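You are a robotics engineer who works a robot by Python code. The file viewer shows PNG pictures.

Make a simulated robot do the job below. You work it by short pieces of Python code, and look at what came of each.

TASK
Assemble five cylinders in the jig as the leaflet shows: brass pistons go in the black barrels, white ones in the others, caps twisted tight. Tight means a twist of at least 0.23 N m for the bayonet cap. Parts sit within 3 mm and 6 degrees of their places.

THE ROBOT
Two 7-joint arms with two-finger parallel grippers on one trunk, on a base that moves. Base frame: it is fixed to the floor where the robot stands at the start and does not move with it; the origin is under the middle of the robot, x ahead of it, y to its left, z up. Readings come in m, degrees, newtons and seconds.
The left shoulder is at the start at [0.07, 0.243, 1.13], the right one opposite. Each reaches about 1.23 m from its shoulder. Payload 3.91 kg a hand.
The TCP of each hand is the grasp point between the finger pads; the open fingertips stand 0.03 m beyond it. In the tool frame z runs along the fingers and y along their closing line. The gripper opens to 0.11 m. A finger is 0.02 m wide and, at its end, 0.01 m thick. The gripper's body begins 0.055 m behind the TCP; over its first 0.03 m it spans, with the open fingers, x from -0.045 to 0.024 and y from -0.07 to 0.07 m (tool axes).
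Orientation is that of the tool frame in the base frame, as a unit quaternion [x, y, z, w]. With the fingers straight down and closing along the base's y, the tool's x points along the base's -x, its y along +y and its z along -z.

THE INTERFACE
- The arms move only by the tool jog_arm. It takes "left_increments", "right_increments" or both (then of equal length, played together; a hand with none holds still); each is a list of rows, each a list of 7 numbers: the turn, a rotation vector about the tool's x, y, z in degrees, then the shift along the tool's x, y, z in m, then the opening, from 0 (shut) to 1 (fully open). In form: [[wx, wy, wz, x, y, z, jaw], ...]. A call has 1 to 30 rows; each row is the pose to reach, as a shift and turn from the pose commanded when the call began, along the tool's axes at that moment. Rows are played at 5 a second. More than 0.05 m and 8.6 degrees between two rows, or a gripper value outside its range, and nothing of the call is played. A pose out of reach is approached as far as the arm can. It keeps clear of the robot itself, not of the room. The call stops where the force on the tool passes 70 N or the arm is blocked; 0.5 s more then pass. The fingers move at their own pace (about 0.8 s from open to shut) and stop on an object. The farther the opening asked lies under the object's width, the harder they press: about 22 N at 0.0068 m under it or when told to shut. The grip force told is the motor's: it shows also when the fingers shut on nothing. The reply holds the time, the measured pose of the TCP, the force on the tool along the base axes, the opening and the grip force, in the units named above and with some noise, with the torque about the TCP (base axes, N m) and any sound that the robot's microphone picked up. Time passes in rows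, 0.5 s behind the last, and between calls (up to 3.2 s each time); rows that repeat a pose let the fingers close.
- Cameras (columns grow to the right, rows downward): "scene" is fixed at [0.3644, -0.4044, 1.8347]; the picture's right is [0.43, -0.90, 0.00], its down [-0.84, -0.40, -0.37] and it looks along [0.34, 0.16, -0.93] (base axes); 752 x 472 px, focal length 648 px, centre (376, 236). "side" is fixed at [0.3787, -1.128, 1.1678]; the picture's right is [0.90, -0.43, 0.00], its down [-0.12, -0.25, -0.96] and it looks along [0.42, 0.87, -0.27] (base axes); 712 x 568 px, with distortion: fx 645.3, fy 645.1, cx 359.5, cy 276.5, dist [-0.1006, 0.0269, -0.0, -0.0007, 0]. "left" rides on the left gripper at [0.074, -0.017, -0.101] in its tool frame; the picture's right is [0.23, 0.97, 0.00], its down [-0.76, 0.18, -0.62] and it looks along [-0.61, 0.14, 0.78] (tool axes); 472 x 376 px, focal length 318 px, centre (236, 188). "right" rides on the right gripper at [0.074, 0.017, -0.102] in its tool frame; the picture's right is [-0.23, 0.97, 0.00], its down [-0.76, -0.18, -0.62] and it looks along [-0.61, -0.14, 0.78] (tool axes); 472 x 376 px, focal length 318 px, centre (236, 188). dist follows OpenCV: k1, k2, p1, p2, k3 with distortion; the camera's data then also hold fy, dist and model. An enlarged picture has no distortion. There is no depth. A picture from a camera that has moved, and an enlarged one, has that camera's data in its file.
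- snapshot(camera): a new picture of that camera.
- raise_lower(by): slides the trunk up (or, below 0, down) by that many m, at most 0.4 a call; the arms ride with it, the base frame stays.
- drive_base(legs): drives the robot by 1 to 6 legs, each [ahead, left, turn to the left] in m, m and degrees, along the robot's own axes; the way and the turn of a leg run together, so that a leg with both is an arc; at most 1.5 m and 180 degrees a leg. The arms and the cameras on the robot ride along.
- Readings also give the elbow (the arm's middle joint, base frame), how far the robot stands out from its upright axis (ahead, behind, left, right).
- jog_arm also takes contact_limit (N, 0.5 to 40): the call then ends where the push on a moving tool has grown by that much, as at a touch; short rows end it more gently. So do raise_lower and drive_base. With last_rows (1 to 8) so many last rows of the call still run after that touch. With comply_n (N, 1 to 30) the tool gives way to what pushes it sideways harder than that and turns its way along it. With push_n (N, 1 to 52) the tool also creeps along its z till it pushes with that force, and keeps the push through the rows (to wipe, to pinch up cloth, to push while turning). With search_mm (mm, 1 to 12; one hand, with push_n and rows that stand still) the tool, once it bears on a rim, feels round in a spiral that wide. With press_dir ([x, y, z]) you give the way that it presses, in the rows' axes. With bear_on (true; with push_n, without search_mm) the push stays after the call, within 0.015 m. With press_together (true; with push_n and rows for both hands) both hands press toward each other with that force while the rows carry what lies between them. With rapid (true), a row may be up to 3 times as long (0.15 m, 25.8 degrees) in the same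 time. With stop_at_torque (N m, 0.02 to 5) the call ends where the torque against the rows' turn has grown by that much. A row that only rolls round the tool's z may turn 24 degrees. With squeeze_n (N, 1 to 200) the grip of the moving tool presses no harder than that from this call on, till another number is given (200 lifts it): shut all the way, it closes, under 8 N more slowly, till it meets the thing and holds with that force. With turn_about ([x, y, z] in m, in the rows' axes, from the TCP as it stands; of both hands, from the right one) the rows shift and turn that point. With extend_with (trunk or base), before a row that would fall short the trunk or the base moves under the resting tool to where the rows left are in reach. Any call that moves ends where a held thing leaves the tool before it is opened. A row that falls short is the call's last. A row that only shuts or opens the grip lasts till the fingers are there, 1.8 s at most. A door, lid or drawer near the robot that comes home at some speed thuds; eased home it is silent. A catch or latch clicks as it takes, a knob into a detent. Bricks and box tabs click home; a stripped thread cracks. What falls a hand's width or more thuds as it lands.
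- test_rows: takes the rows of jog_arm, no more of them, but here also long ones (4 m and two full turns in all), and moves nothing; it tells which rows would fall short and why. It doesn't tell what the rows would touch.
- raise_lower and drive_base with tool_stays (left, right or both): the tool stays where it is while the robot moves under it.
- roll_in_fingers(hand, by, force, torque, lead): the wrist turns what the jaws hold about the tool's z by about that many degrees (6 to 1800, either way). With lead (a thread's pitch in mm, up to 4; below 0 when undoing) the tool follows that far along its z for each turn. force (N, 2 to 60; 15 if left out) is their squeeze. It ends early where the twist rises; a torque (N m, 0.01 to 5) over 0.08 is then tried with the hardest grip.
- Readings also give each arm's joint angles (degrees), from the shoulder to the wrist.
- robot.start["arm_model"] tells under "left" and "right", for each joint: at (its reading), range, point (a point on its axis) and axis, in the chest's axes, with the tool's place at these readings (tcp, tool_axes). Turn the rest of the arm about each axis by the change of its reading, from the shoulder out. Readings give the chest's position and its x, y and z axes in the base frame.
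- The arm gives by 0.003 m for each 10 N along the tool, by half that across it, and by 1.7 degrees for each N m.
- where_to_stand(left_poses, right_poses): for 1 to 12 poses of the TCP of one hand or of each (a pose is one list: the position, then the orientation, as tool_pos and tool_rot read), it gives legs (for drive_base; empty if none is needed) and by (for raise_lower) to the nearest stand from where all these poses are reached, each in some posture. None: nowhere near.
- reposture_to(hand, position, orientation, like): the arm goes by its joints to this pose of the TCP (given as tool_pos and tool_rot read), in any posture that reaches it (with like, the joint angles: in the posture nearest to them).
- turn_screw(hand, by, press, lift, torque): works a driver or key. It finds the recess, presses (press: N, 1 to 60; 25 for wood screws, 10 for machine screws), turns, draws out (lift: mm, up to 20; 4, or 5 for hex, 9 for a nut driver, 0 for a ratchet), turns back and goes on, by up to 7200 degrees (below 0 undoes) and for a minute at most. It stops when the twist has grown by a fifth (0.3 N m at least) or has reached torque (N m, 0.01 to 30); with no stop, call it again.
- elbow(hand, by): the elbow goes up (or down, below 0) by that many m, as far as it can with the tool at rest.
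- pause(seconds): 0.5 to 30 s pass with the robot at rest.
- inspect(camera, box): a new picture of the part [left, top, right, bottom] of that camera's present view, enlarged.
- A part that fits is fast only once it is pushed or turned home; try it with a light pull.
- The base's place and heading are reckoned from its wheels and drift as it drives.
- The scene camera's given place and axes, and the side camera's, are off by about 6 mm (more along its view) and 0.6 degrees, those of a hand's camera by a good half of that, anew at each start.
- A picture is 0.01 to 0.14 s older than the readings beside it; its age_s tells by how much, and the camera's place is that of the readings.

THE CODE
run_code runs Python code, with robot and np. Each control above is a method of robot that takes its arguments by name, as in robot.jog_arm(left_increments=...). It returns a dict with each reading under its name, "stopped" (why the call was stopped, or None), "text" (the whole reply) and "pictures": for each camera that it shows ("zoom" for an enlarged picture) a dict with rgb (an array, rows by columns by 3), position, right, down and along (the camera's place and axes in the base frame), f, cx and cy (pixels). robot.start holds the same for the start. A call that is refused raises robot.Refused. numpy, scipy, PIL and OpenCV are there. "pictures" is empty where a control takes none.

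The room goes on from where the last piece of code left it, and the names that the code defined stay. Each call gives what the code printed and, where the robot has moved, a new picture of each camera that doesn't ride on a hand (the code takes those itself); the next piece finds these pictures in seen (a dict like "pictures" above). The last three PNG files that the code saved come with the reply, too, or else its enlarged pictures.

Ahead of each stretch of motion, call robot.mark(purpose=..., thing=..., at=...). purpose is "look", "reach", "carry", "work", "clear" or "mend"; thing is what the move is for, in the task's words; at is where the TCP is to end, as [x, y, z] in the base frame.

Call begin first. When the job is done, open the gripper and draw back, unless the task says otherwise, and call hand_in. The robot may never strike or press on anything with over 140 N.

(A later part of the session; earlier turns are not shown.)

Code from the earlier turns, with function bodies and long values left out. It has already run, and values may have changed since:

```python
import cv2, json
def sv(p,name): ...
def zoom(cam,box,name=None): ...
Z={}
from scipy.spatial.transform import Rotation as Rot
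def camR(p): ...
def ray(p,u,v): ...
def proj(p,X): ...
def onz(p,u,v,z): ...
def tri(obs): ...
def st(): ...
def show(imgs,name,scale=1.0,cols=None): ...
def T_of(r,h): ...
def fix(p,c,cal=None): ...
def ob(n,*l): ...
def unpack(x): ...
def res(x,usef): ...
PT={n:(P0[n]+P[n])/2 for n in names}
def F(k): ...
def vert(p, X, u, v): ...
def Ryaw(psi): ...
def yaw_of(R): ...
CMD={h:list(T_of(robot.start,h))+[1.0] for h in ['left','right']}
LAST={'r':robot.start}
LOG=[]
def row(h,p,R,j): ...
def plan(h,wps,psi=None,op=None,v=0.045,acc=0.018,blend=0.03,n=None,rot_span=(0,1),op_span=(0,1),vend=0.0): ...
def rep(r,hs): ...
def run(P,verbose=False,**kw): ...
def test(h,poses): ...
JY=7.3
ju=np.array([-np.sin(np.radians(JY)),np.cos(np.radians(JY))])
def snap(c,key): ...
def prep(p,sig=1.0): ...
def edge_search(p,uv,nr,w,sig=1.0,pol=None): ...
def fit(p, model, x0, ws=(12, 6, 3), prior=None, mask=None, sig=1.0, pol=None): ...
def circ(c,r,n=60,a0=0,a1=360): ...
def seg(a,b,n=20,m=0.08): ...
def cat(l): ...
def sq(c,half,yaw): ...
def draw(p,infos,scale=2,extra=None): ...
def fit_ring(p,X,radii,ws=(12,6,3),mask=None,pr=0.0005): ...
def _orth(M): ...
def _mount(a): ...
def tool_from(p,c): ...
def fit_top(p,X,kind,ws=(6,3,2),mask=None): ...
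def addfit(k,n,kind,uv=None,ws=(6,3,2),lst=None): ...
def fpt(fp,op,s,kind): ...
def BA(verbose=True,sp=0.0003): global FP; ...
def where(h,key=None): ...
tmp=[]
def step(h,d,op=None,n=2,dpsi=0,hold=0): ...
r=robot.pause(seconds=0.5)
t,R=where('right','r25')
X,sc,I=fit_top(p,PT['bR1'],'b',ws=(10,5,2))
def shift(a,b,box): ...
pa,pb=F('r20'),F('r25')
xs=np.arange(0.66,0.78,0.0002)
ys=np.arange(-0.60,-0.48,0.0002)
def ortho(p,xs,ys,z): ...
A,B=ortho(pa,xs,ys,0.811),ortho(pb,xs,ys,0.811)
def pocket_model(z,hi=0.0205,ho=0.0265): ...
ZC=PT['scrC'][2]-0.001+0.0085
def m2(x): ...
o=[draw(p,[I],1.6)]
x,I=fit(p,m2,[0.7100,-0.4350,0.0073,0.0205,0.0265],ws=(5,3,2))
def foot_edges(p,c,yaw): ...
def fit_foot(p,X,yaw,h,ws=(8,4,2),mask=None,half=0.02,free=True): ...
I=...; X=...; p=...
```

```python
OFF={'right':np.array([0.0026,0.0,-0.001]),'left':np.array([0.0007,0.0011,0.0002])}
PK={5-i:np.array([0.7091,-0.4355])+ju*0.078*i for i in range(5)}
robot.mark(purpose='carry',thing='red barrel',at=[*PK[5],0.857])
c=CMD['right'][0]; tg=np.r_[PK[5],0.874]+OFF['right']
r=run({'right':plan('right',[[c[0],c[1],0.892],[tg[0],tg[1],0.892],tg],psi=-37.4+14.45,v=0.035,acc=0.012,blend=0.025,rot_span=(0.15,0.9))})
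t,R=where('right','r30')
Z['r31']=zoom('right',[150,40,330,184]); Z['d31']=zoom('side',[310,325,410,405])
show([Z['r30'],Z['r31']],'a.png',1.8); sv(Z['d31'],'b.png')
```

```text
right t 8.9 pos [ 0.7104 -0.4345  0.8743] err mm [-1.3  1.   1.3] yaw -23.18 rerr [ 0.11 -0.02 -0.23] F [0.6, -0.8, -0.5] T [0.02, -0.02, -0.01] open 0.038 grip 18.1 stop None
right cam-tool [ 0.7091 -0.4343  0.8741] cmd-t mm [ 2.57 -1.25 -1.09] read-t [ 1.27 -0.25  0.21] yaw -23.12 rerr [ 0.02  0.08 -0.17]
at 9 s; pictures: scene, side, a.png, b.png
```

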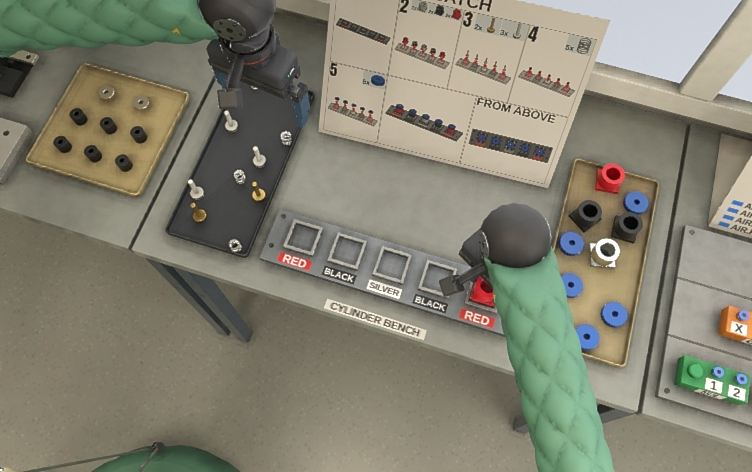

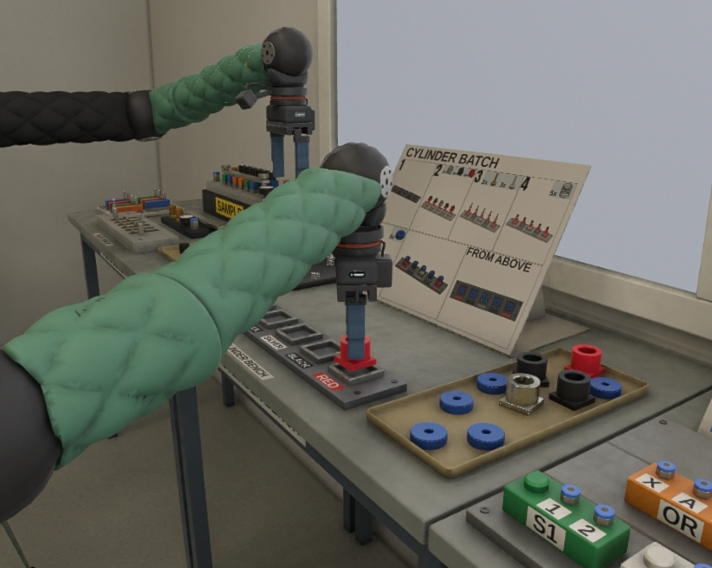

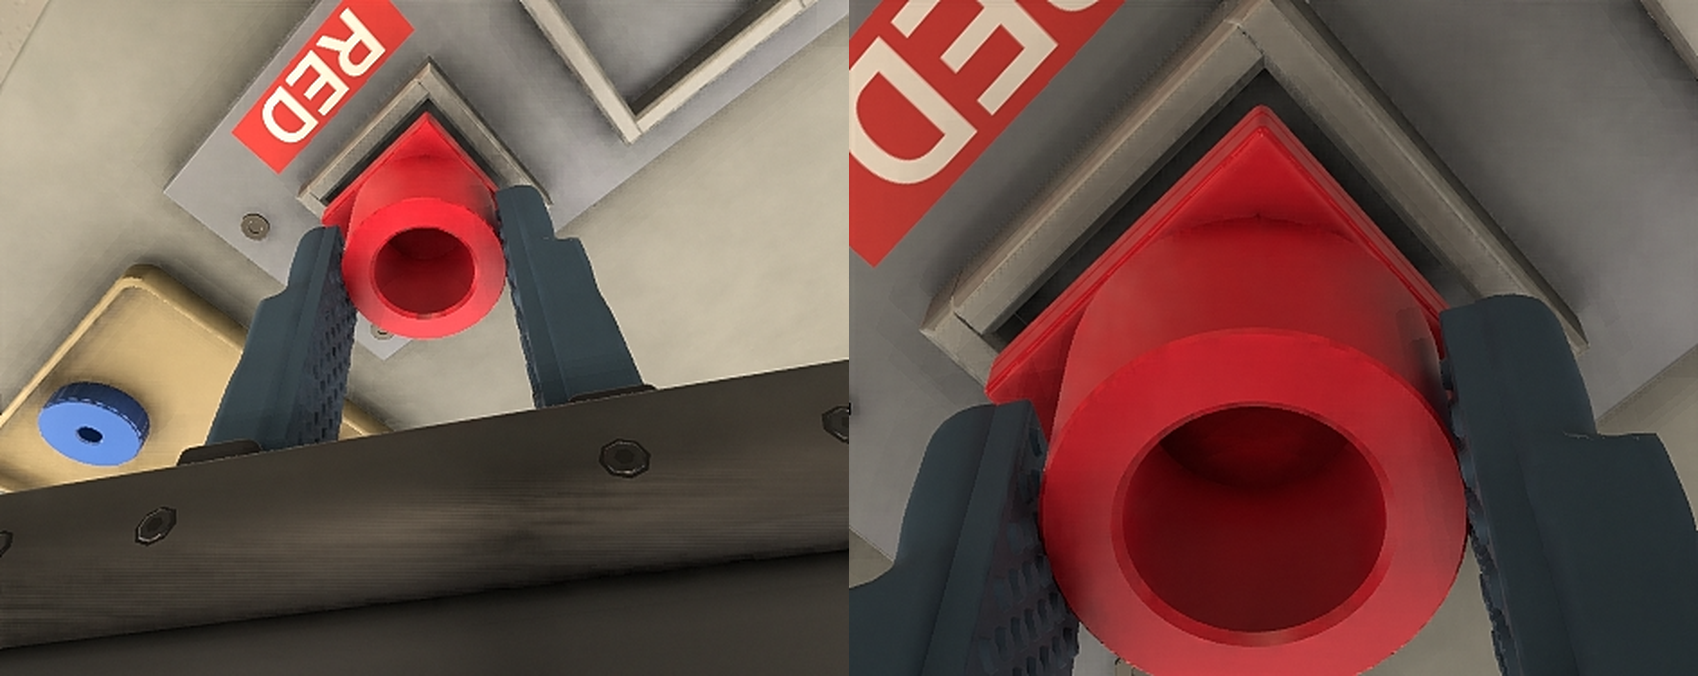

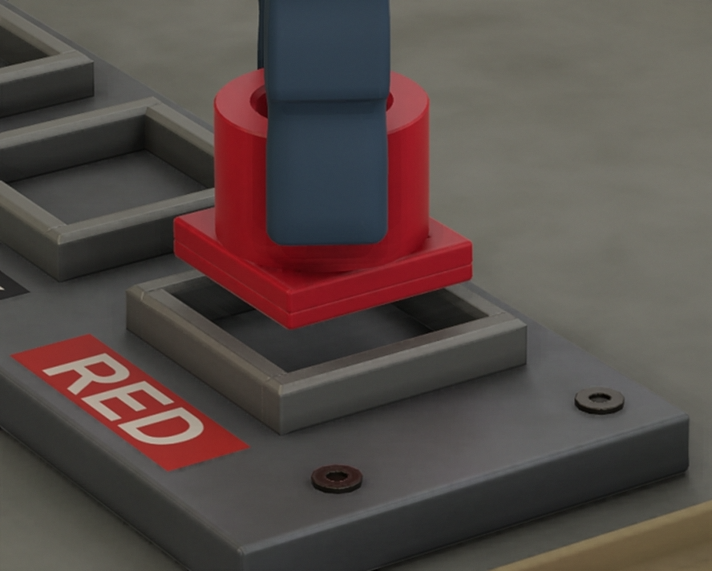

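```python
def hull_mask(p,pointsets,pad=3):
    Hh,W=p['rgb'].shape[:2]; M=np.zeros((Hh,W),np.uint8)
    for P in pointsets:
        uv=np.clip(proj(p,P),-5000,5000); cv2.fillConvexPoly(M,cv2.convexHull(uv.astype(np.int32)),1)
    if pad: M=cv2.dilate(M,np.ones((2*pad+1,2*pad+1),np.uint8))
    return lambda uv,P: M[np.clip(uv[:,1].astype(int),0,Hh-1),np.clip(uv[:,0].astype(int),0,W-1)]==0
def finger_sets(t,R,op):
    out=[]
    for s in (-1,1):
        for (z0,z1,th) in [(0.031,0.005,0.011),(0.007,-0.06,0.019)]:
            out.append(t+np.array([[x,s*y,z] for x in(-.0105,.0105) for y in (op/2,op/2+th) for z in (z0,z1)])@R.T)
    out.append(t+np.array([[x,y,z] for x in(-.03,.024) for y in (-.07,.07) for z in (-.055,-.065)])@R.T)
    return out
def barrel_sets(X,yaw,h=0.033):
    return [np.vstack([circ(X,.0195,24)[0],circ(X-[0,0,h-0.007],.0195,24)[0]]),np.vstack([sq(X-[0,0,h],.02,yaw),sq(X-[0,0,h-0.007],.02,yaw)])]
def meas_place(k,pk,ztool_top,yaw_guess=7.3,op=0.038,kd=None):
    p=F(k); t,R=tool_from(Z[k],'right'); fs=finger_sets(t,R,op)
    X,sc,I1=fit_top(p,t+R@np.array([0,0,ztool_top]),'b',ws=(12,5,2)); print('top in tool',R.T@(X-t)*1000,'scale %.3f'%sc,I1['frac'])
    Xb,yw,I2=fit_foot(p,X,yaw_guess,0.0325,mask=hull_mask(p,fs)); print('foot-top',(Xb-X)*1000,'yaw',yw,I2['frac'])
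    mk=hull_mask(p,fs+barrel_sets(X,yw),6)
    x,I3=fit(p,pocket_model(ZC),[*pk,JY/1000],ws=(9,5,3),prior=[.003,.003,.002],mask=mk); print('pocket',x*1000,I3['rms'],I3['frac'],I3['ok'].sum())
    d=x[:2]-X[:2]; print('pocket - top mm',d*1000,'pocket - foot',(x[:2]-Xb[:2])*1000,'dyaw',x[2]*1000-yw)
    out=[draw(p,[I1,I2,I3],1.6)]
    if kd:
        q=F(kd); Xd,ywd,I4=fit_foot(q,X,yw,0.0325,ws=(8,4,2)); x2,I5=fit(q,pocket_model(ZC),[*pk,JY/1000],ws=(5,3,2),prior=[.003,.003,.002],mask=hull_mask(q,barrel_sets(X,yw),6))
        dd=x2[:2]-Xd[:2]; rt=q['right'][:2]; print('side: pocket-foot',dd*1000,'across',dd@rt*1000,'(hand says',d@rt*1000,') dyaw',x2[2]*1000-ywd,I4['frac'],I5['frac'])
        out.append(draw(q,[I4,I5],1.05))
    show(out,'a.png'); return d,x[2]*1000-yw,x
d,dy,x=meas_place('r31',PK[5],0.0143,kd='d31')
```

```text
top in tool [ 0.1613  0.1133 14.3002] scale 1.000 0.9763779527559056
foot-top [  0.1129  -0.1744 -32.5   ] yaw 7.226699554470313 1.0
pocket [ 708.4937 -434.1906    7.319 ] 0.4932549118578458 0.9344262295081968 61
pocket - top mm [-0.5136 -0.11  ] pocket - foot [-0.6265  0.0645] dyaw 0.09233037524523091
side: pocket-foot [0.6329 1.4295] across -0.05690736897804823 (hand says -0.4135818682371237 ) dyaw 0.6643032129393873 1.0 0.8227848101265823
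at 9 s; pictures: a.png
```

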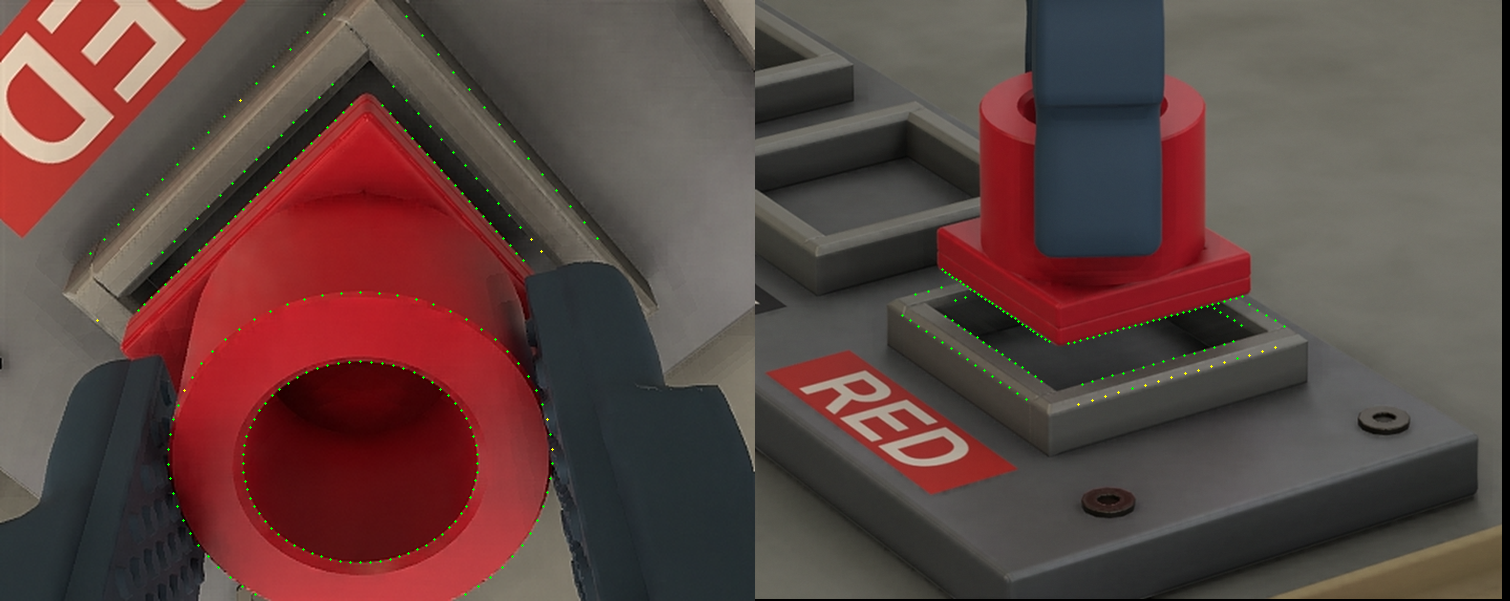

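```python
def descend(h,dxy,dz,dpsi=0,lim=5,stepz=0.004,**kw):
    p0,R,j=CMD[h]; n=int(np.ceil(abs(dz)/stepz)); R1=Rot.from_euler('z',dpsi,degrees=True).as_matrix()@R
    ps=[(p0+np.r_[dxy,dz*(k+1)/n],R1,j) for k in range(n)]
    e0=T_of(LAST['r'],h)[0]-p0; z0=T_of(LAST['r'],h)[0][2]
    r=run({h:ps},contact_limit=lim,**kw)
    print('went down mm',(z0-r[h+'_tool_pos'][2])*1000)
    if r['stopped']:
        CMD[h][0]=np.r_[CMD[h][0][:2],r[h+'_tool_pos'][2]-e0[2]]
    return r
r=descend('right',[-0.0003,0.0],-0.020,dpsi=0.15,lim=5)
Z['d32']=zoom('side',[310,325,410,405]); Z['r32']=zoom('right',[150,40,330,184]); show([Z['d32'],Z['r32']],'a.png')
t,R=where('right')
```

```text
right t 10.2 pos [ 0.7092 -0.4347  0.8668] err mm [-2.2  0.8 13.8] yaw -22.60 rerr [ 0.22 -0.05  0.2 ] F [2.0, 0.7, 0.3] T [0.02, -0.04, -0.05] open 0.038 grip 18.7 stop stopped in row 4 (right hand): the force on the tool changed by as much as was asked; the commanded pose now lies on the row's line, as far along as the tool got
time_s: 10.2
left_tool_pos: [0.7728, -0.0323, 1.0386]
left_tool_rot: [0.0, 1.0, 0.001, -0.001]
left_ft_force: [0.7, -0.6, 0.1]
left_wrist_torque: [-0.01, -0.03, 0.01]
left_opening: 0.11
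left_gripper_force: 0.2
left_joint angles: [87.7, 23.2, -75.5, 96.2, -91.1, 103.6, -107.4]
left_elbow: [0.5814, 0.4229, 1.1174]
right_tool_pos: [0.7092, -0.4347, 0.8668]
right_tool_rot: [0.196, 0.981, 0.002, 0.0]
right_ft_force: [2.0, 0.7, 0.3]
right_wrist_torque: [0.02, -0.04, -0.05]
right_opening: 0.038
right_gripper_force: 18.7
right_joint angles: [48.8, 62.4, -45.2, 109.7, -105.1, 101.9, -118.9]
right_elbow: [0.2943, -0.7084, 0.9685]
right joints allow a turn about the tool's z of: [290.0, -50.0]
trunk travel left (down, up): [-0.575, 0.365]
robot x, y, heading: [0.0003, 0.002, 0.0]
stands out: [0.829, 0.27, 0.504, 0.81]
chest position: [0.0111, -0.0031, 1.1291]
chest axes: [[1.0, 0.0, -0.0098], [0.0, 1.0, 0.0029], [0.0098, -0.0029, 0.9999]]
stopped in row 4 (right hand): the force on the tool changed by as much as was asked; the commanded pose now lies on the row's line, as far along as the tool got
went down mm 7.499999999999951
right cam-tool [ 0.7092 -0.4354  0.8667] cmd-t mm [ 2.18 -0.07 -1.23] read-t [-0.02  0.73  0.07] yaw -22.57 rerr [0.15 0.05 0.23]
at 10 s; pictures: scene, side, a.png
```

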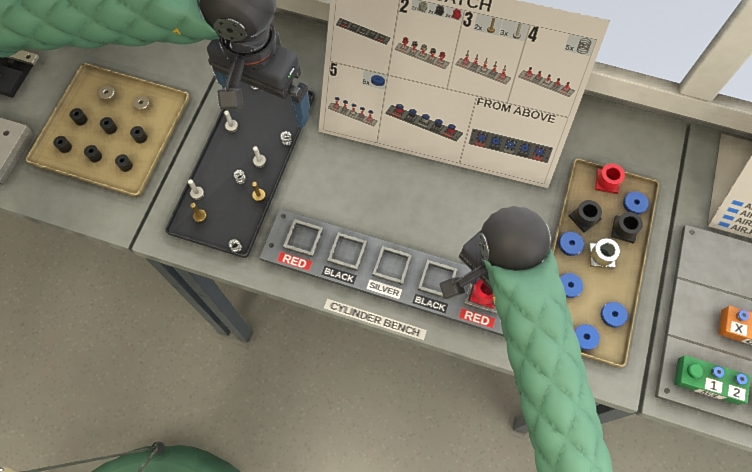

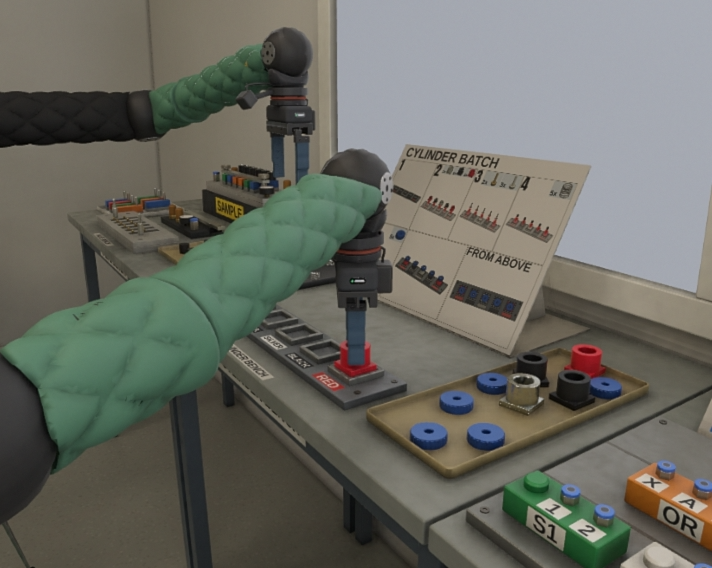

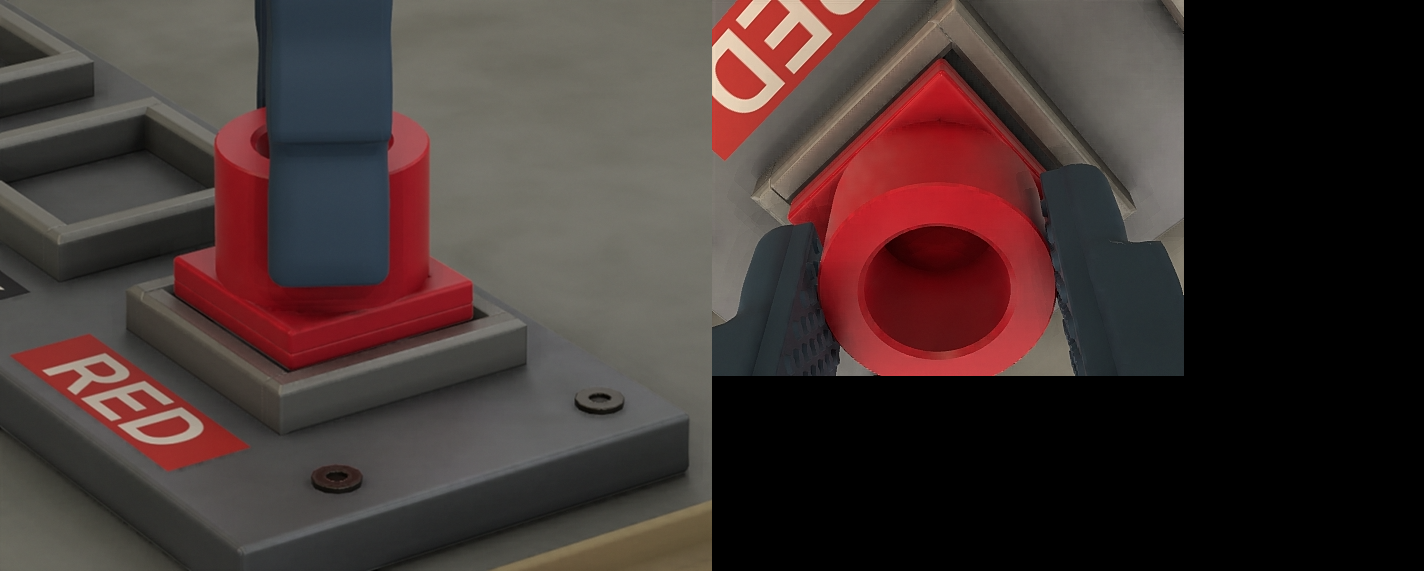

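```python
d,dy,x=meas_place('r32',PK[5],0.0143,kd='d32')
Z['r33']=zoom('right',[200,35,280,99]); Z['r34']=zoom('right',[160,85,230,141]);Z['d33']=zoom('side',[330,355,385,399])
show([Z['r33'],Z['r34']],'b.png',1.8); sv(Z['d33'],'c.png')
```

```text
top in tool [ 0.1597  0.1304 14.3006] scale 0.999 0.9448818897637795
foot-top [  0.1437  -0.1377 -32.5   ] yaw 7.745125461423191 1.0
pocket [ 710.1565 -433.9452    7.4177] 0.30955835604556503 0.8974358974358975 39
pocket - top mm [1.046  1.2636] pocket - foot [0.9023 1.4013] dyaw -0.3274038764923599
side: pocket-foot [1.9501 1.9215] across 0.9118613571318653 (hand says 0.3871307845841897 ) dyaw 0.18520189508235418 0.9333333333333333 0.6792452830188679
at 10 s; pictures: a.png, b.png, c.png
```

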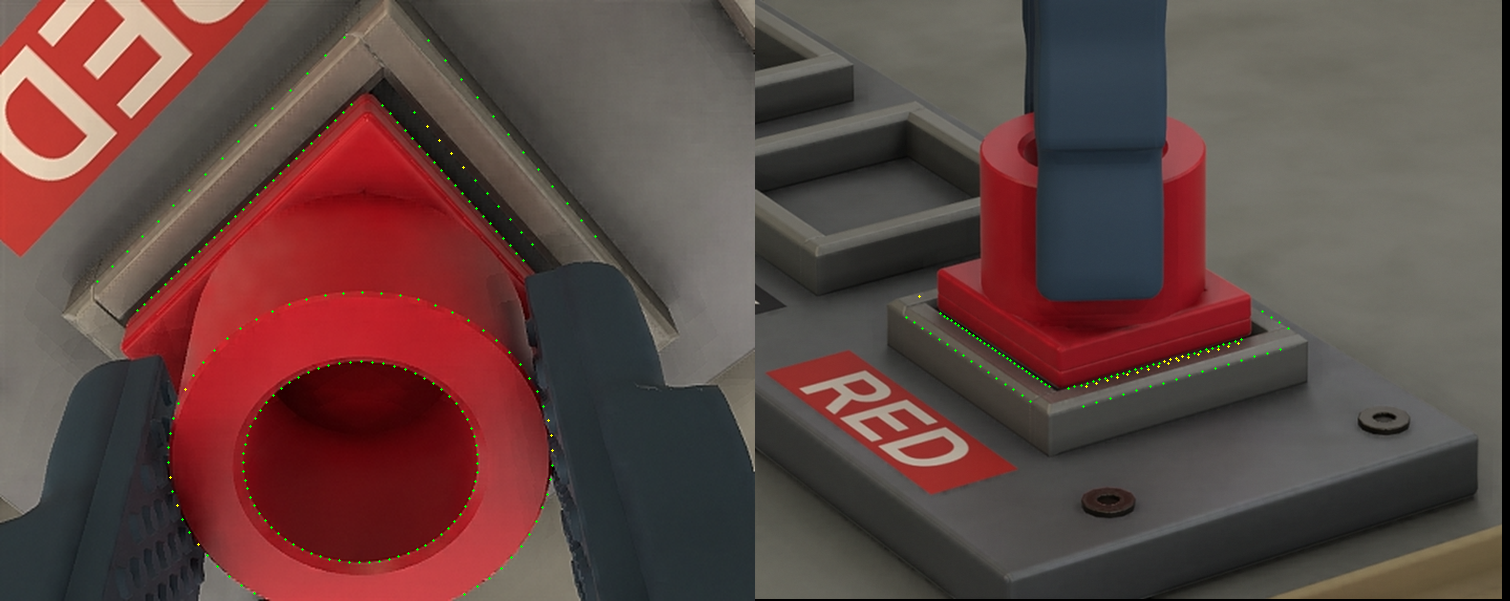

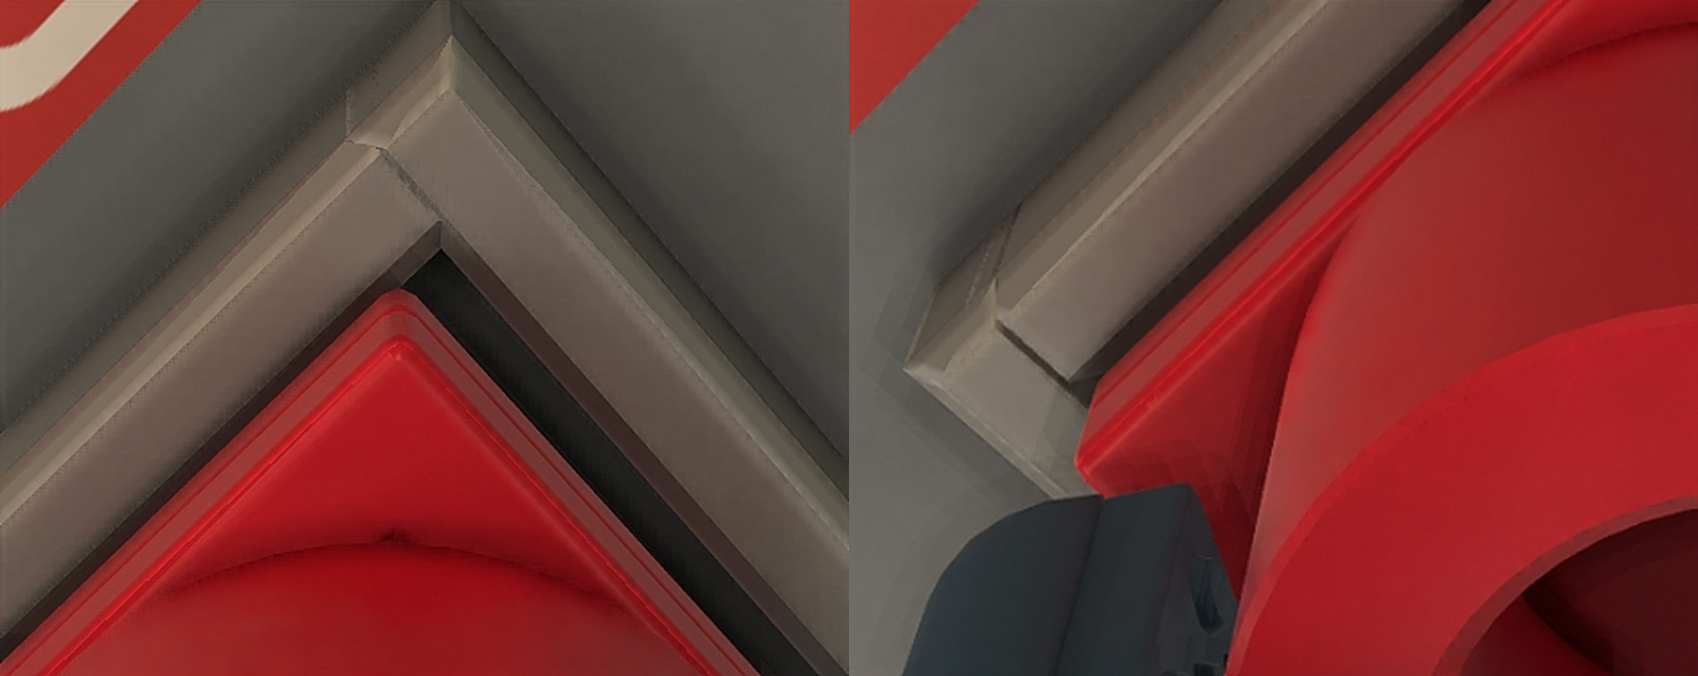

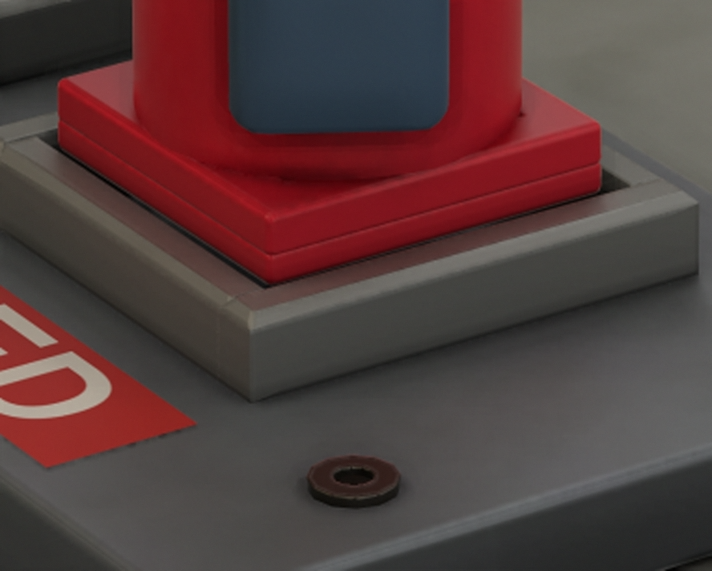

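```python
r=descend('right',[0.0010,0.0010],-0.013,dpsi=-0.15,lim=10,stepz=0.003)
Z['d34']=zoom('side',[310,325,410,405]); Z['r35']=zoom('right',[150,40,330,184]); show([Z['d34'],Z['r35']],'a.png')
t,R=where('right')
```

```text
right t 12.1 pos [ 0.7109 -0.4336  0.8597] err mm [-1.5  0.9  7.2] yaw -22.60 rerr [0.25 0.07 0.35] F [1.3, 0.4, 0.8] T [0.02, 0.0, -0.01] open 0.038 grip 18.6 stop stopped in row 5 (right hand): the force on the tool changed by as much as was asked; the commanded pose now lies on the row's line, as far along as the tool got
time_s: 12.1
left_tool_pos: [0.7727, -0.0323, 1.0387]
left_tool_rot: [0.0, 1.0, 0.001, -0.001]
left_ft_force: [-0.6, 0.6, -0.3]
left_wrist_torque: [0.03, 0.0, -0.01]
left_opening: 0.11
left_gripper_force: 0.0
left_joint angles: [87.7, 23.2, -75.5, 96.2, -91.1, 103.6, -107.4]
left_elbow: [0.5814, 0.4229, 1.1174]
right_tool_pos: [0.7109, -0.4336, 0.8597]
right_tool_rot: [0.196, 0.981, 0.002, -0.001]
right_ft_force: [1.3, 0.4, 0.8]
right_wrist_torque: [0.02, 0.0, -0.01]
right_opening: 0.038
right_gripper_force: 18.6
right_joint angles: [48.5, 62.1, -45.6, 109.3, -105.5, 101.3, -119.1]
right_elbow: [0.2914, -0.7117, 0.9646]
right joints allow a turn about the tool's z of: [290.0, -50.0]
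trunk travel left (down, up): [-0.575, 0.365]
robot x, y, heading: [0.0003, 0.002, 0.0]
stands out: [0.829, 0.27, 0.504, 0.808]
chest position: [0.0109, -0.0032, 1.1291]
chest axes: [[1.0, 0.0, -0.0096], [0.0001, 1.0, 0.003], [0.0096, -0.003, 0.9999]]
stopped in row 5 (right hand): the force on the tool changed by as much as was asked; the commanded pose now lies on the row's line, as far along as the tool got
went down mm 7.099999999999995
right cam-tool [ 0.7103 -0.4341  0.8576] cmd-t mm [ 2.05 -0.45  0.82] read-t [0.55 0.45 2.12] yaw -22.65 rerr [0.13 0.11 0.3 ]
at 12 s; pictures: scene, side, a.png
```

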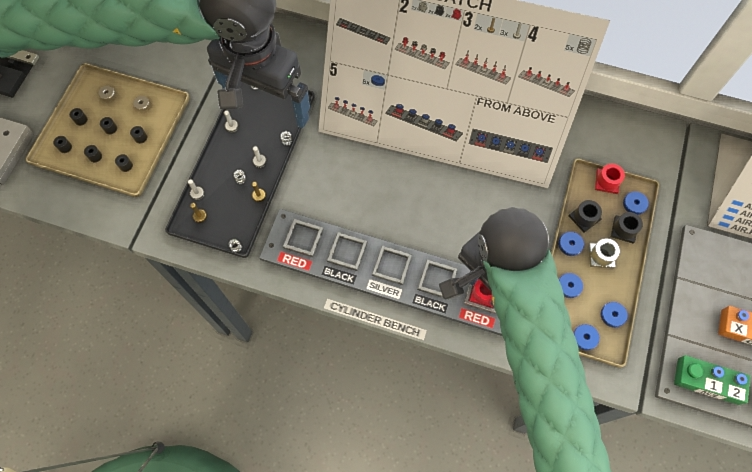

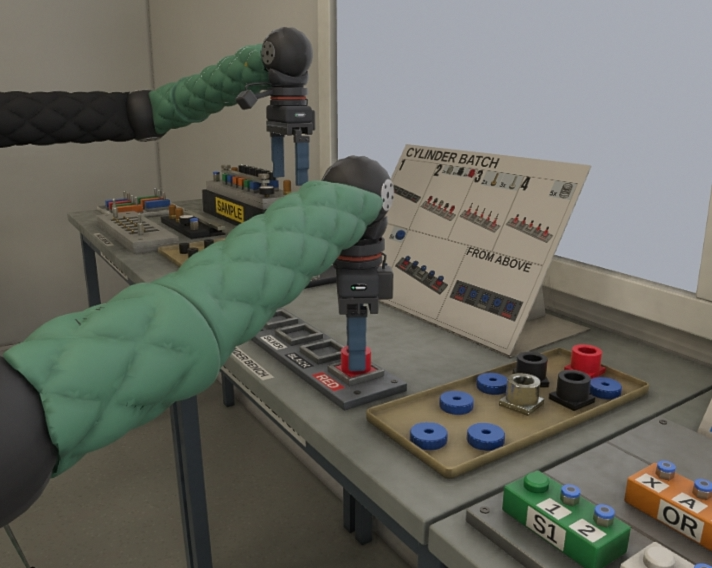

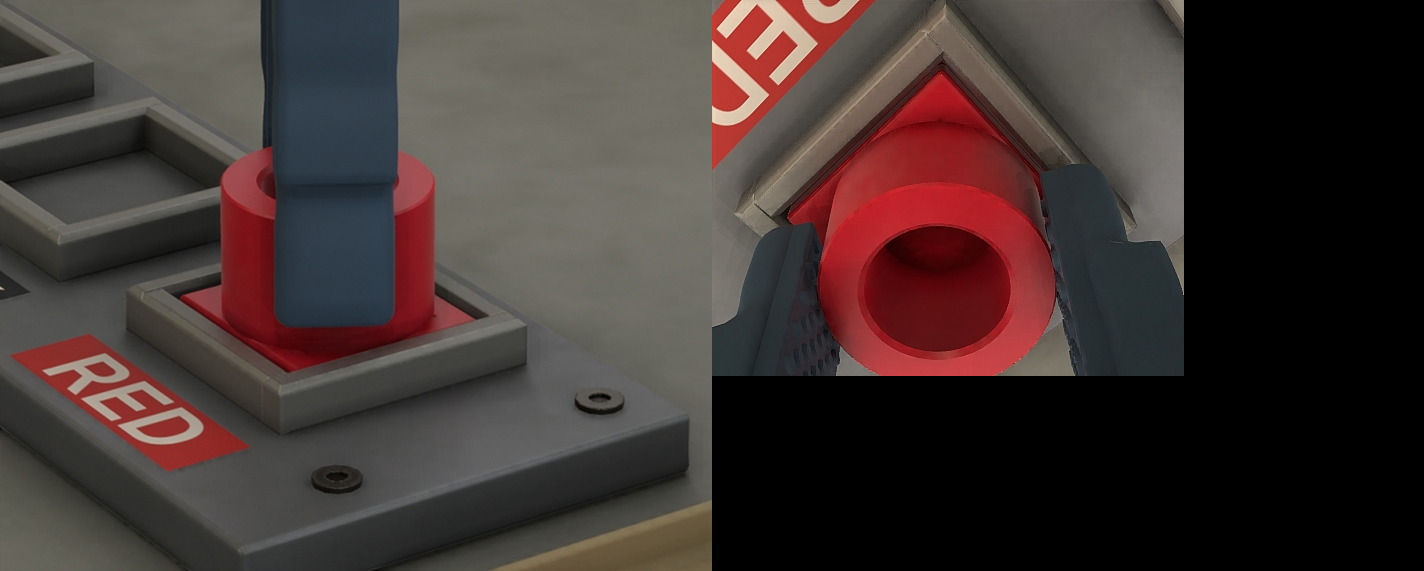

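```python
def opn(h,op,n=1):
    p0,R,j=CMD[h]; return [(p0.copy(),R,op/0.11)]*n
def with_state(h,ps,f):
    old=CMD[h]; CMD[h]=[np.array(ps[-1][0]),ps[-1][1],ps[-1][2]]
    try: return ps+f()
    finally: CMD[h]=old
def release(h,op,thing,up):
    c=CMD[h][0]
    robot.mark(purpose='clear',thing=thing,at=[float(a) for a in c+[0,0,up]])
    return run({h:opn(h,op)})
OFF['right']=np.array([0.0024,-0.0004,-0.0008])
release('right',0.056,'red barrel',0.0)
X=PT['bK2']; robot.mark(purpose='reach',thing='black barrel',at=[X[0],X[1],0.850])
c=CMD['right'][0]; tg=np.r_[X[:2],0.8495]+OFF['right']
r=run({'right':plan('right',[[c[0],c[1],0.915],[tg[0],tg[1],0.915],tg],psi=-22,v=0.04,acc=0.012,blend=0.035,rot_span=(0.15,0.8))})
t,R=where('right','r40')
Z['r41']=zoom('right',[150,50,330,200]); Z['d41']=zoom('side',[310,325,410,405])
p=F('r41'); X1,sc,I=fit_top(p,X,'b',ws=(14,6,3,2)); Xb,yw,I2=fit_foot(p,X1,8,0.0325,mask=hull_mask(p,finger_sets(t,R,0.056)))
print(X1,sc,'in tool',R.T@(X1-t)*1000,'yaw',yw,(Xb-X1)*1000,I2['frac'])
show([Z['r40'],draw(p,[I,I2],1)],'a.png',1.7)
q=F('d41'); 
for z in (0.843,0.844,0.845):
    X2,sc,I=fit_top(q,np.r_[PK[5],z],'b',ws=(8,4,2)); print(X2,sc)
show([draw(q,[I],1)],'b.png')
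```

```text
right t 12.8 pos [ 0.7104 -0.4341  0.8586] err mm [-2.   0.4  0.2] yaw -22.60 rerr [0.25 0.07 0.35] F [-0.8, 0.7, 0.2] T [0.0, 0.02, -0.01] open 0.0563 grip 0.0 stop None
right t 15.8 pos [ 0.9201 -0.6074  0.8486] err mm [-1.9  2.1 -0.1] yaw -22.15 rerr [-0.11  0.02 -0.15] F [0.7, -0.4, -0.9] T [0.0, 0.03, 0.01] open 0.0563 grip 0.1 stop None
right cam-tool [ 0.9201 -0.6086  0.847 ] cmd-t mm [ 1.86 -0.89  1.69] read-t [0.   1.19 1.59] yaw -22.05 rerr [ 0.03  0.06 -0.05]
[ 0.9199 -0.6085  0.8354] 0.9982568066861268 in tool [ 0.2305  0.0375 11.5952] yaw 7.25235956499894 [  0.2537  -1.4597 -32.5   ] 1.0
[ 0.7102 -0.4351  0.843 ] 1.0088714447909533
[ 0.7092 -0.4372  0.844 ] 1.0048972451333484
[ 0.7081 -0.4393  0.845 ] 1.0027972142698078
at 16 s; pictures: scene, side, a.png, b.png
```

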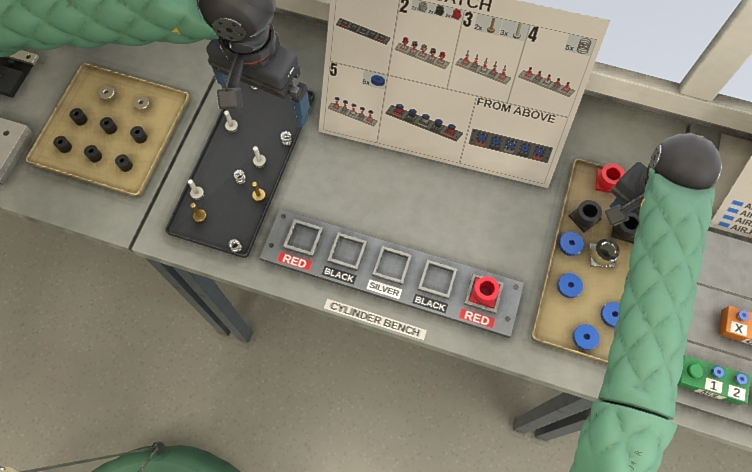

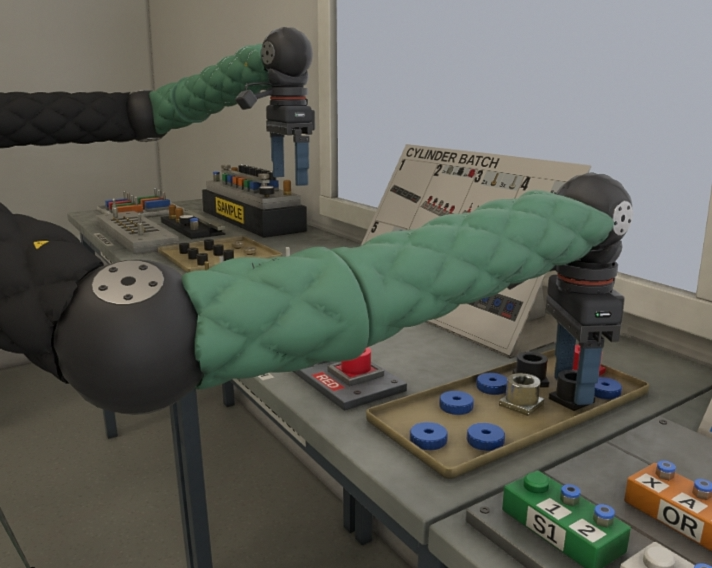

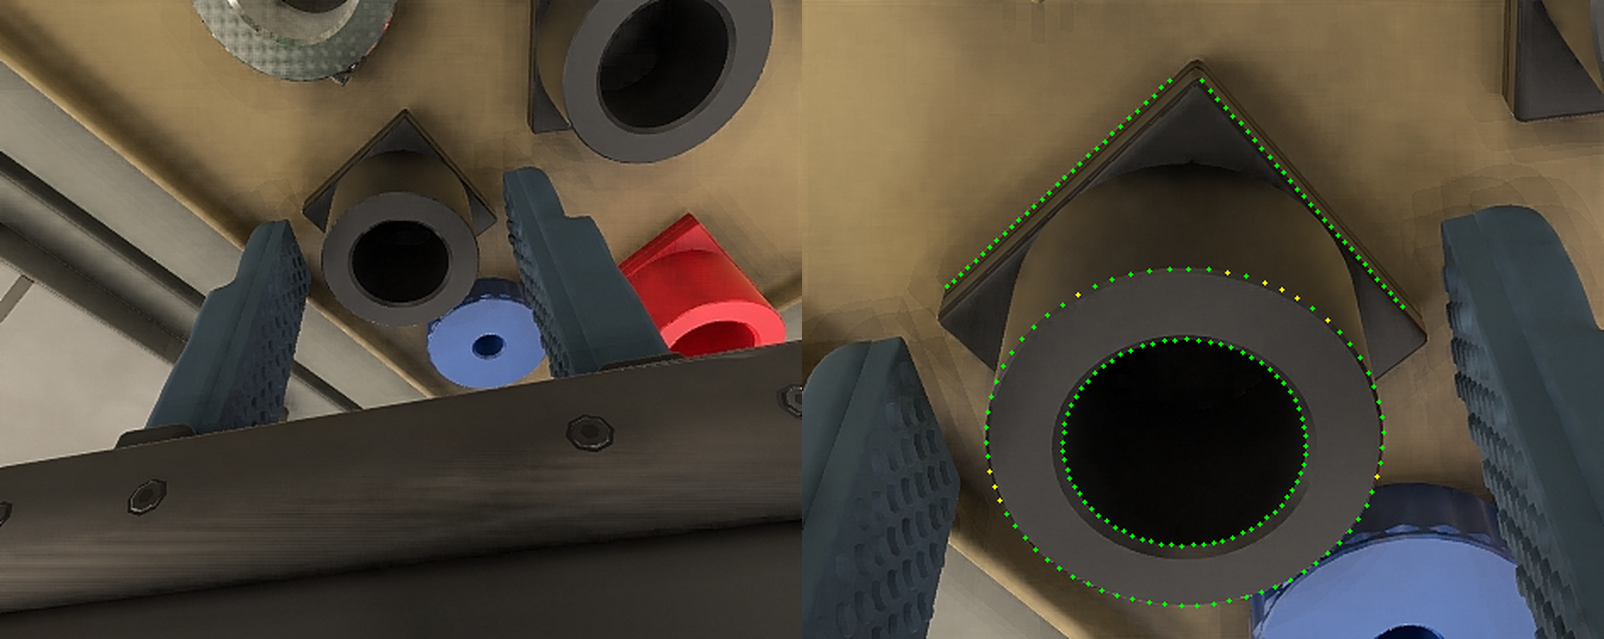

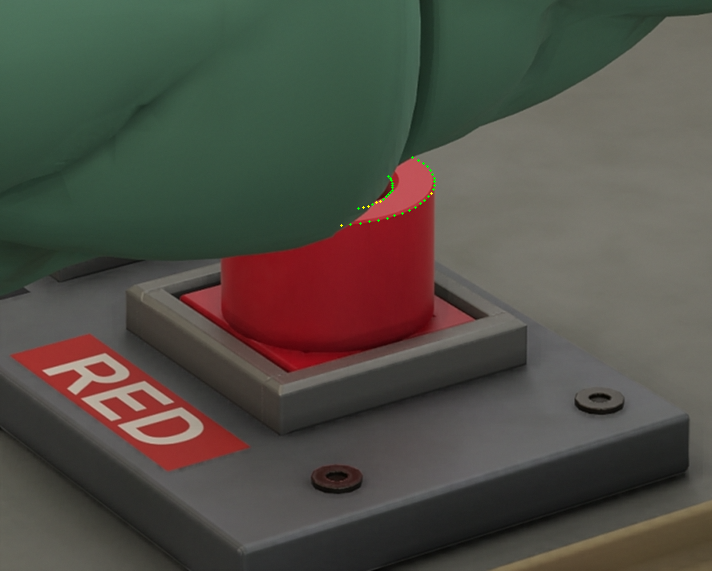

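```python
ZP=0.8103
def rect(c,hx,hy,yaw):
    Rz=Rot.from_euler('z',yaw,degrees=True).as_matrix(); return np.array(c)+np.array([[hx,hy,0],[-hx,hy,0],[-hx,-hy,0],[hx,-hy,0]])@Rz.T
def lab_model(x):
    c=rect([x[0],x[1],ZP],x[3],x[4],x[2]*1000); return cat([seg(c[i],c[(i+1)%4],14 if i%2==0 else 28,0.06) for i in range(4)])
jx=np.array([np.cos(np.radians(JY)),np.sin(np.radians(JY))])
p=F('r2'); cs=np.array([onz(p,u,v,ZP) for u,v in [(123,106),(302,51),(311,97),(135,150)]]); print(cs.mean(0),np.linalg.norm(cs[0]-cs[1]),np.linalg.norm(cs[1]-cs[2]))
x,I=fit(p,lab_model,[*cs.mean(0)[:2],.0073,.009,.028],ws=(5,3,2)); print(x*1000,I['rms'],I['frac'])
xp,I2=fit(p,pocket_model(ZC),[*PK[5],.0073],ws=(3,2)); print(xp*1000,I2['frac'],'label rel',(x[:2]-xp[:2])@jx*1000,(x[:2]-xp[:2])@ju*1000)
o=[draw(p,[I,I2],1.6)]
Z['s40']=zoom('scene',[270,205,395,300]);Z['s41']=zoom('scene',[360,230,510,335])
for k,ids in [('s40',[1,2]),('s41',[3,4,5])]:
    p=F(k); Is=[]
    for i in ids:
        xl,I=fit(p,lab_model,[*(PK[i]+x[:2]-xp[:2]),.0073,x[3],x[4]],ws=(4,3,2)); xq,I2=fit(p,pocket_model(ZC),[*PK[i],.0073],ws=(4,3,2)); Is+=[I,I2]
        print(i,xl*1000,xq*1000,'rel %.2f %.2f'%((xl[:2]-xq[:2])@jx*1000,(xl[:2]-xq[:2])@ju*1000),'vs PK',(xq[:2]-PK[i])*1000,I['frac'],I2['frac'])
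    o.append(draw(p,Is,1))
for k in ['r30','r31','r32','r35']:
    p=F(k); xl,I=fit(p,lab_model,[*(PK[5]+x[:2]-xp[:2]),.0073,x[3],x[4]],ws=(10,5,2),prior=[.005,.005,.002,.0002,.0002]); t,R=tool_from(Z[k],'right'); print(k,xl*1000,I['frac'],'pocket-tool',(xl[:2]-(x[:2]-xp[:2])-t[:2])*1000)
show(o,'a.png',cols=2)
```

```text
[ 0.6682 -0.4408  0.8103] 0.05556127248706636 0.016569223220480895
[ 668.3531 -440.6928    7.3061    8.4441   27.9438] 0.05458368710277352 1.0
[ 709.2238 -435.4567    7.3074] 0.9921875 label rel -41.20471093870364 -0.0004833780694179027
1 [ 628.0919 -131.0633    7.3374    8.4474   27.9659] [ 669.4196 -126.0266    7.3071] rel -41.63 0.26 vs PK [-0.0363  0.0023] 1.0 0.96875
2 [ 638.0757 -208.5333    7.349     8.4389   27.9648] [ 679.3504 -203.4489    7.3508] rel -41.59 0.20 vs PK [-0.0165 -0.0522] 1.0 0.8984375
3 [ 648.0677 -285.9588    7.3414    8.5532   28.0909] [ 689.3128 -280.7145    7.3011] rel -41.58 0.04 vs PK [0.0349 0.05  ] 1.0 0.8515625
4 [ 658.0714 -363.398     7.3528    8.436    27.96  ] [ 699.2982 -358.0593    7.4969] rel -41.57 -0.06 vs PK [0.1093 0.073 ] 1.0 0.9453125
5 [ 668.0662 -440.8293    7.3493    8.4241   27.9457] [ 709.2556 -435.3381    7.4128] rel -41.55 -0.21 vs PK [0.1556 0.1619] 1.0 0.7666666666666667
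r30 [ 667.9209 -439.8426    7.305     6.7099   28.1606] 0.7808219178082192 pocket-tool [-0.3405 -0.3531]
r31 [ 667.9619 -440.1464    7.294     8.5506   27.9429] 1.0 pocket-tool [-0.2995 -0.6568]
r32 [ 668.628  -440.0042    7.381     8.5441   27.9428] 1.0 pocket-tool [0.2783 0.6601]
r35 [ 668.2989 -440.7273    7.3062    8.4828   27.9438] 1.0 pocket-tool [-1.1795 -1.4402]
at 16 s; pictures: a.png
```

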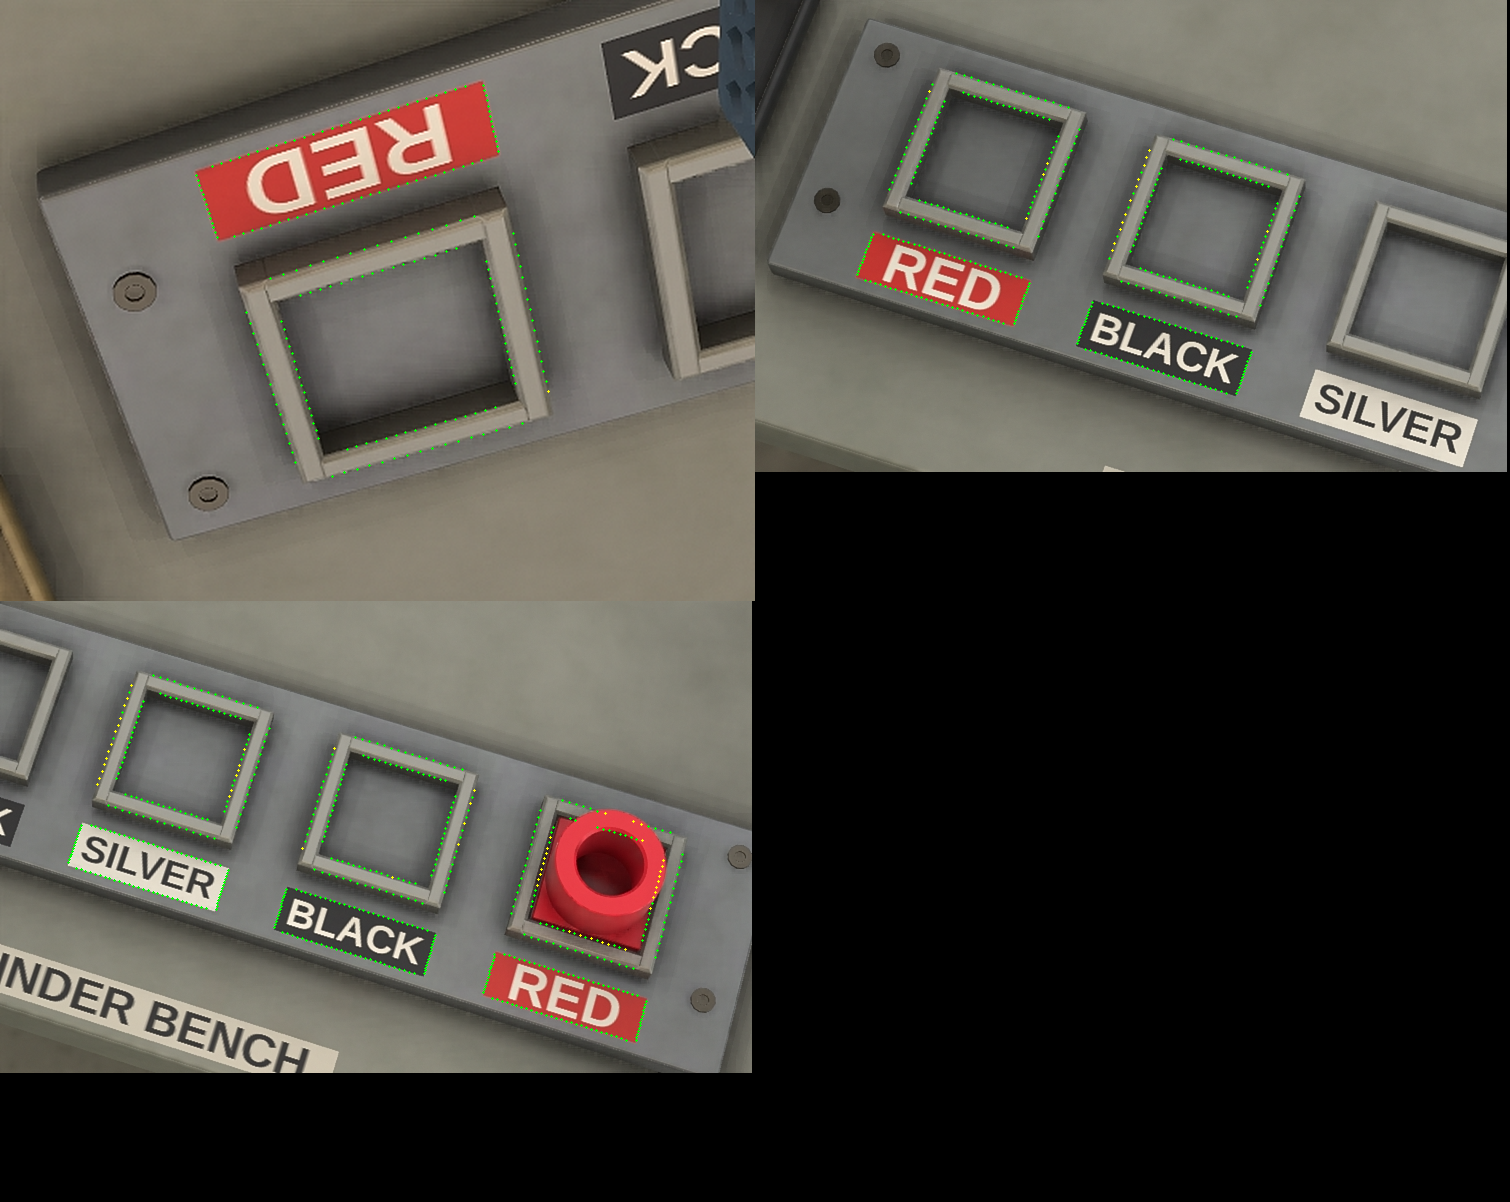

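```python
Z['s42']=zoom('scene',[450,265,520,335]); p=F('s42')
X,sc,I=fit_top(p,np.r_[PK[5],0.8433],'b',ws=(5,3,2)); print('scene top',X,sc)
xl,I2=fit(p,lab_model,[*(PK[5]-0.0415*jx),.0073,.0085,.028],ws=(4,3,2)); print('pocket',xl[:2]+0.0415*jx)
xs=np.arange(0.675,0.745,0.0001); ys=np.arange(-0.47,-0.40,0.0001)
A=ortho(p,xs,ys,0.8175); B=ortho(F('r35'),xs,ys,0.8175); C=ortho(F('r32'),xs,ys,0.8195)
show([A,B,C],'a.png',0.9)
for k in ['r31','r32','r35']:
    p=F(k); t,R=tool_from(Z[k],'right'); X,sc,I=fit_top(p,t+R@[0,0,.0143],'b',ws=(6,3,2))
    def lm(x):
        c=rect([x[0],x[1],x[3]],.0085,.028,x[2]*1000); return cat([seg(c[i],c[(i+1)%4],14 if i%2==0 else 28,0.06) for i in range(4)])
    xl,I=fit(p,lm,[*(PK[5]-0.0415*jx),.0073,ZP],ws=(10,5,2),prior=[.005,.005,.002,1e-6]); print(k,X,xl*1000,(xl[:2]+0.0415*jx-X[:2])*1000,I['ok'].sum(),I['rms'])
```

```text
scene top [ 0.7102 -0.4359  0.8433] 0.99553123139743
pocket [ 0.7092 -0.4356]
r31 [ 0.709  -0.4341  0.8598] [ 668.0057 -440.0841    7.2801  810.3   ] [ 0.1615 -0.7307] 25 0.20665536831424
r32 [ 0.7091 -0.4352  0.8524] [ 668.6634 -439.934     7.3514  810.3   ] [0.7151 0.5475] 27 0.23526106306170183
r35 [ 0.7102 -0.4338  0.8433] [ 666.4486 -440.9258    7.2955  810.3   ] [-2.6116 -1.8195] 14 0.13458394830830464
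at 16 s; pictures: a.png
```

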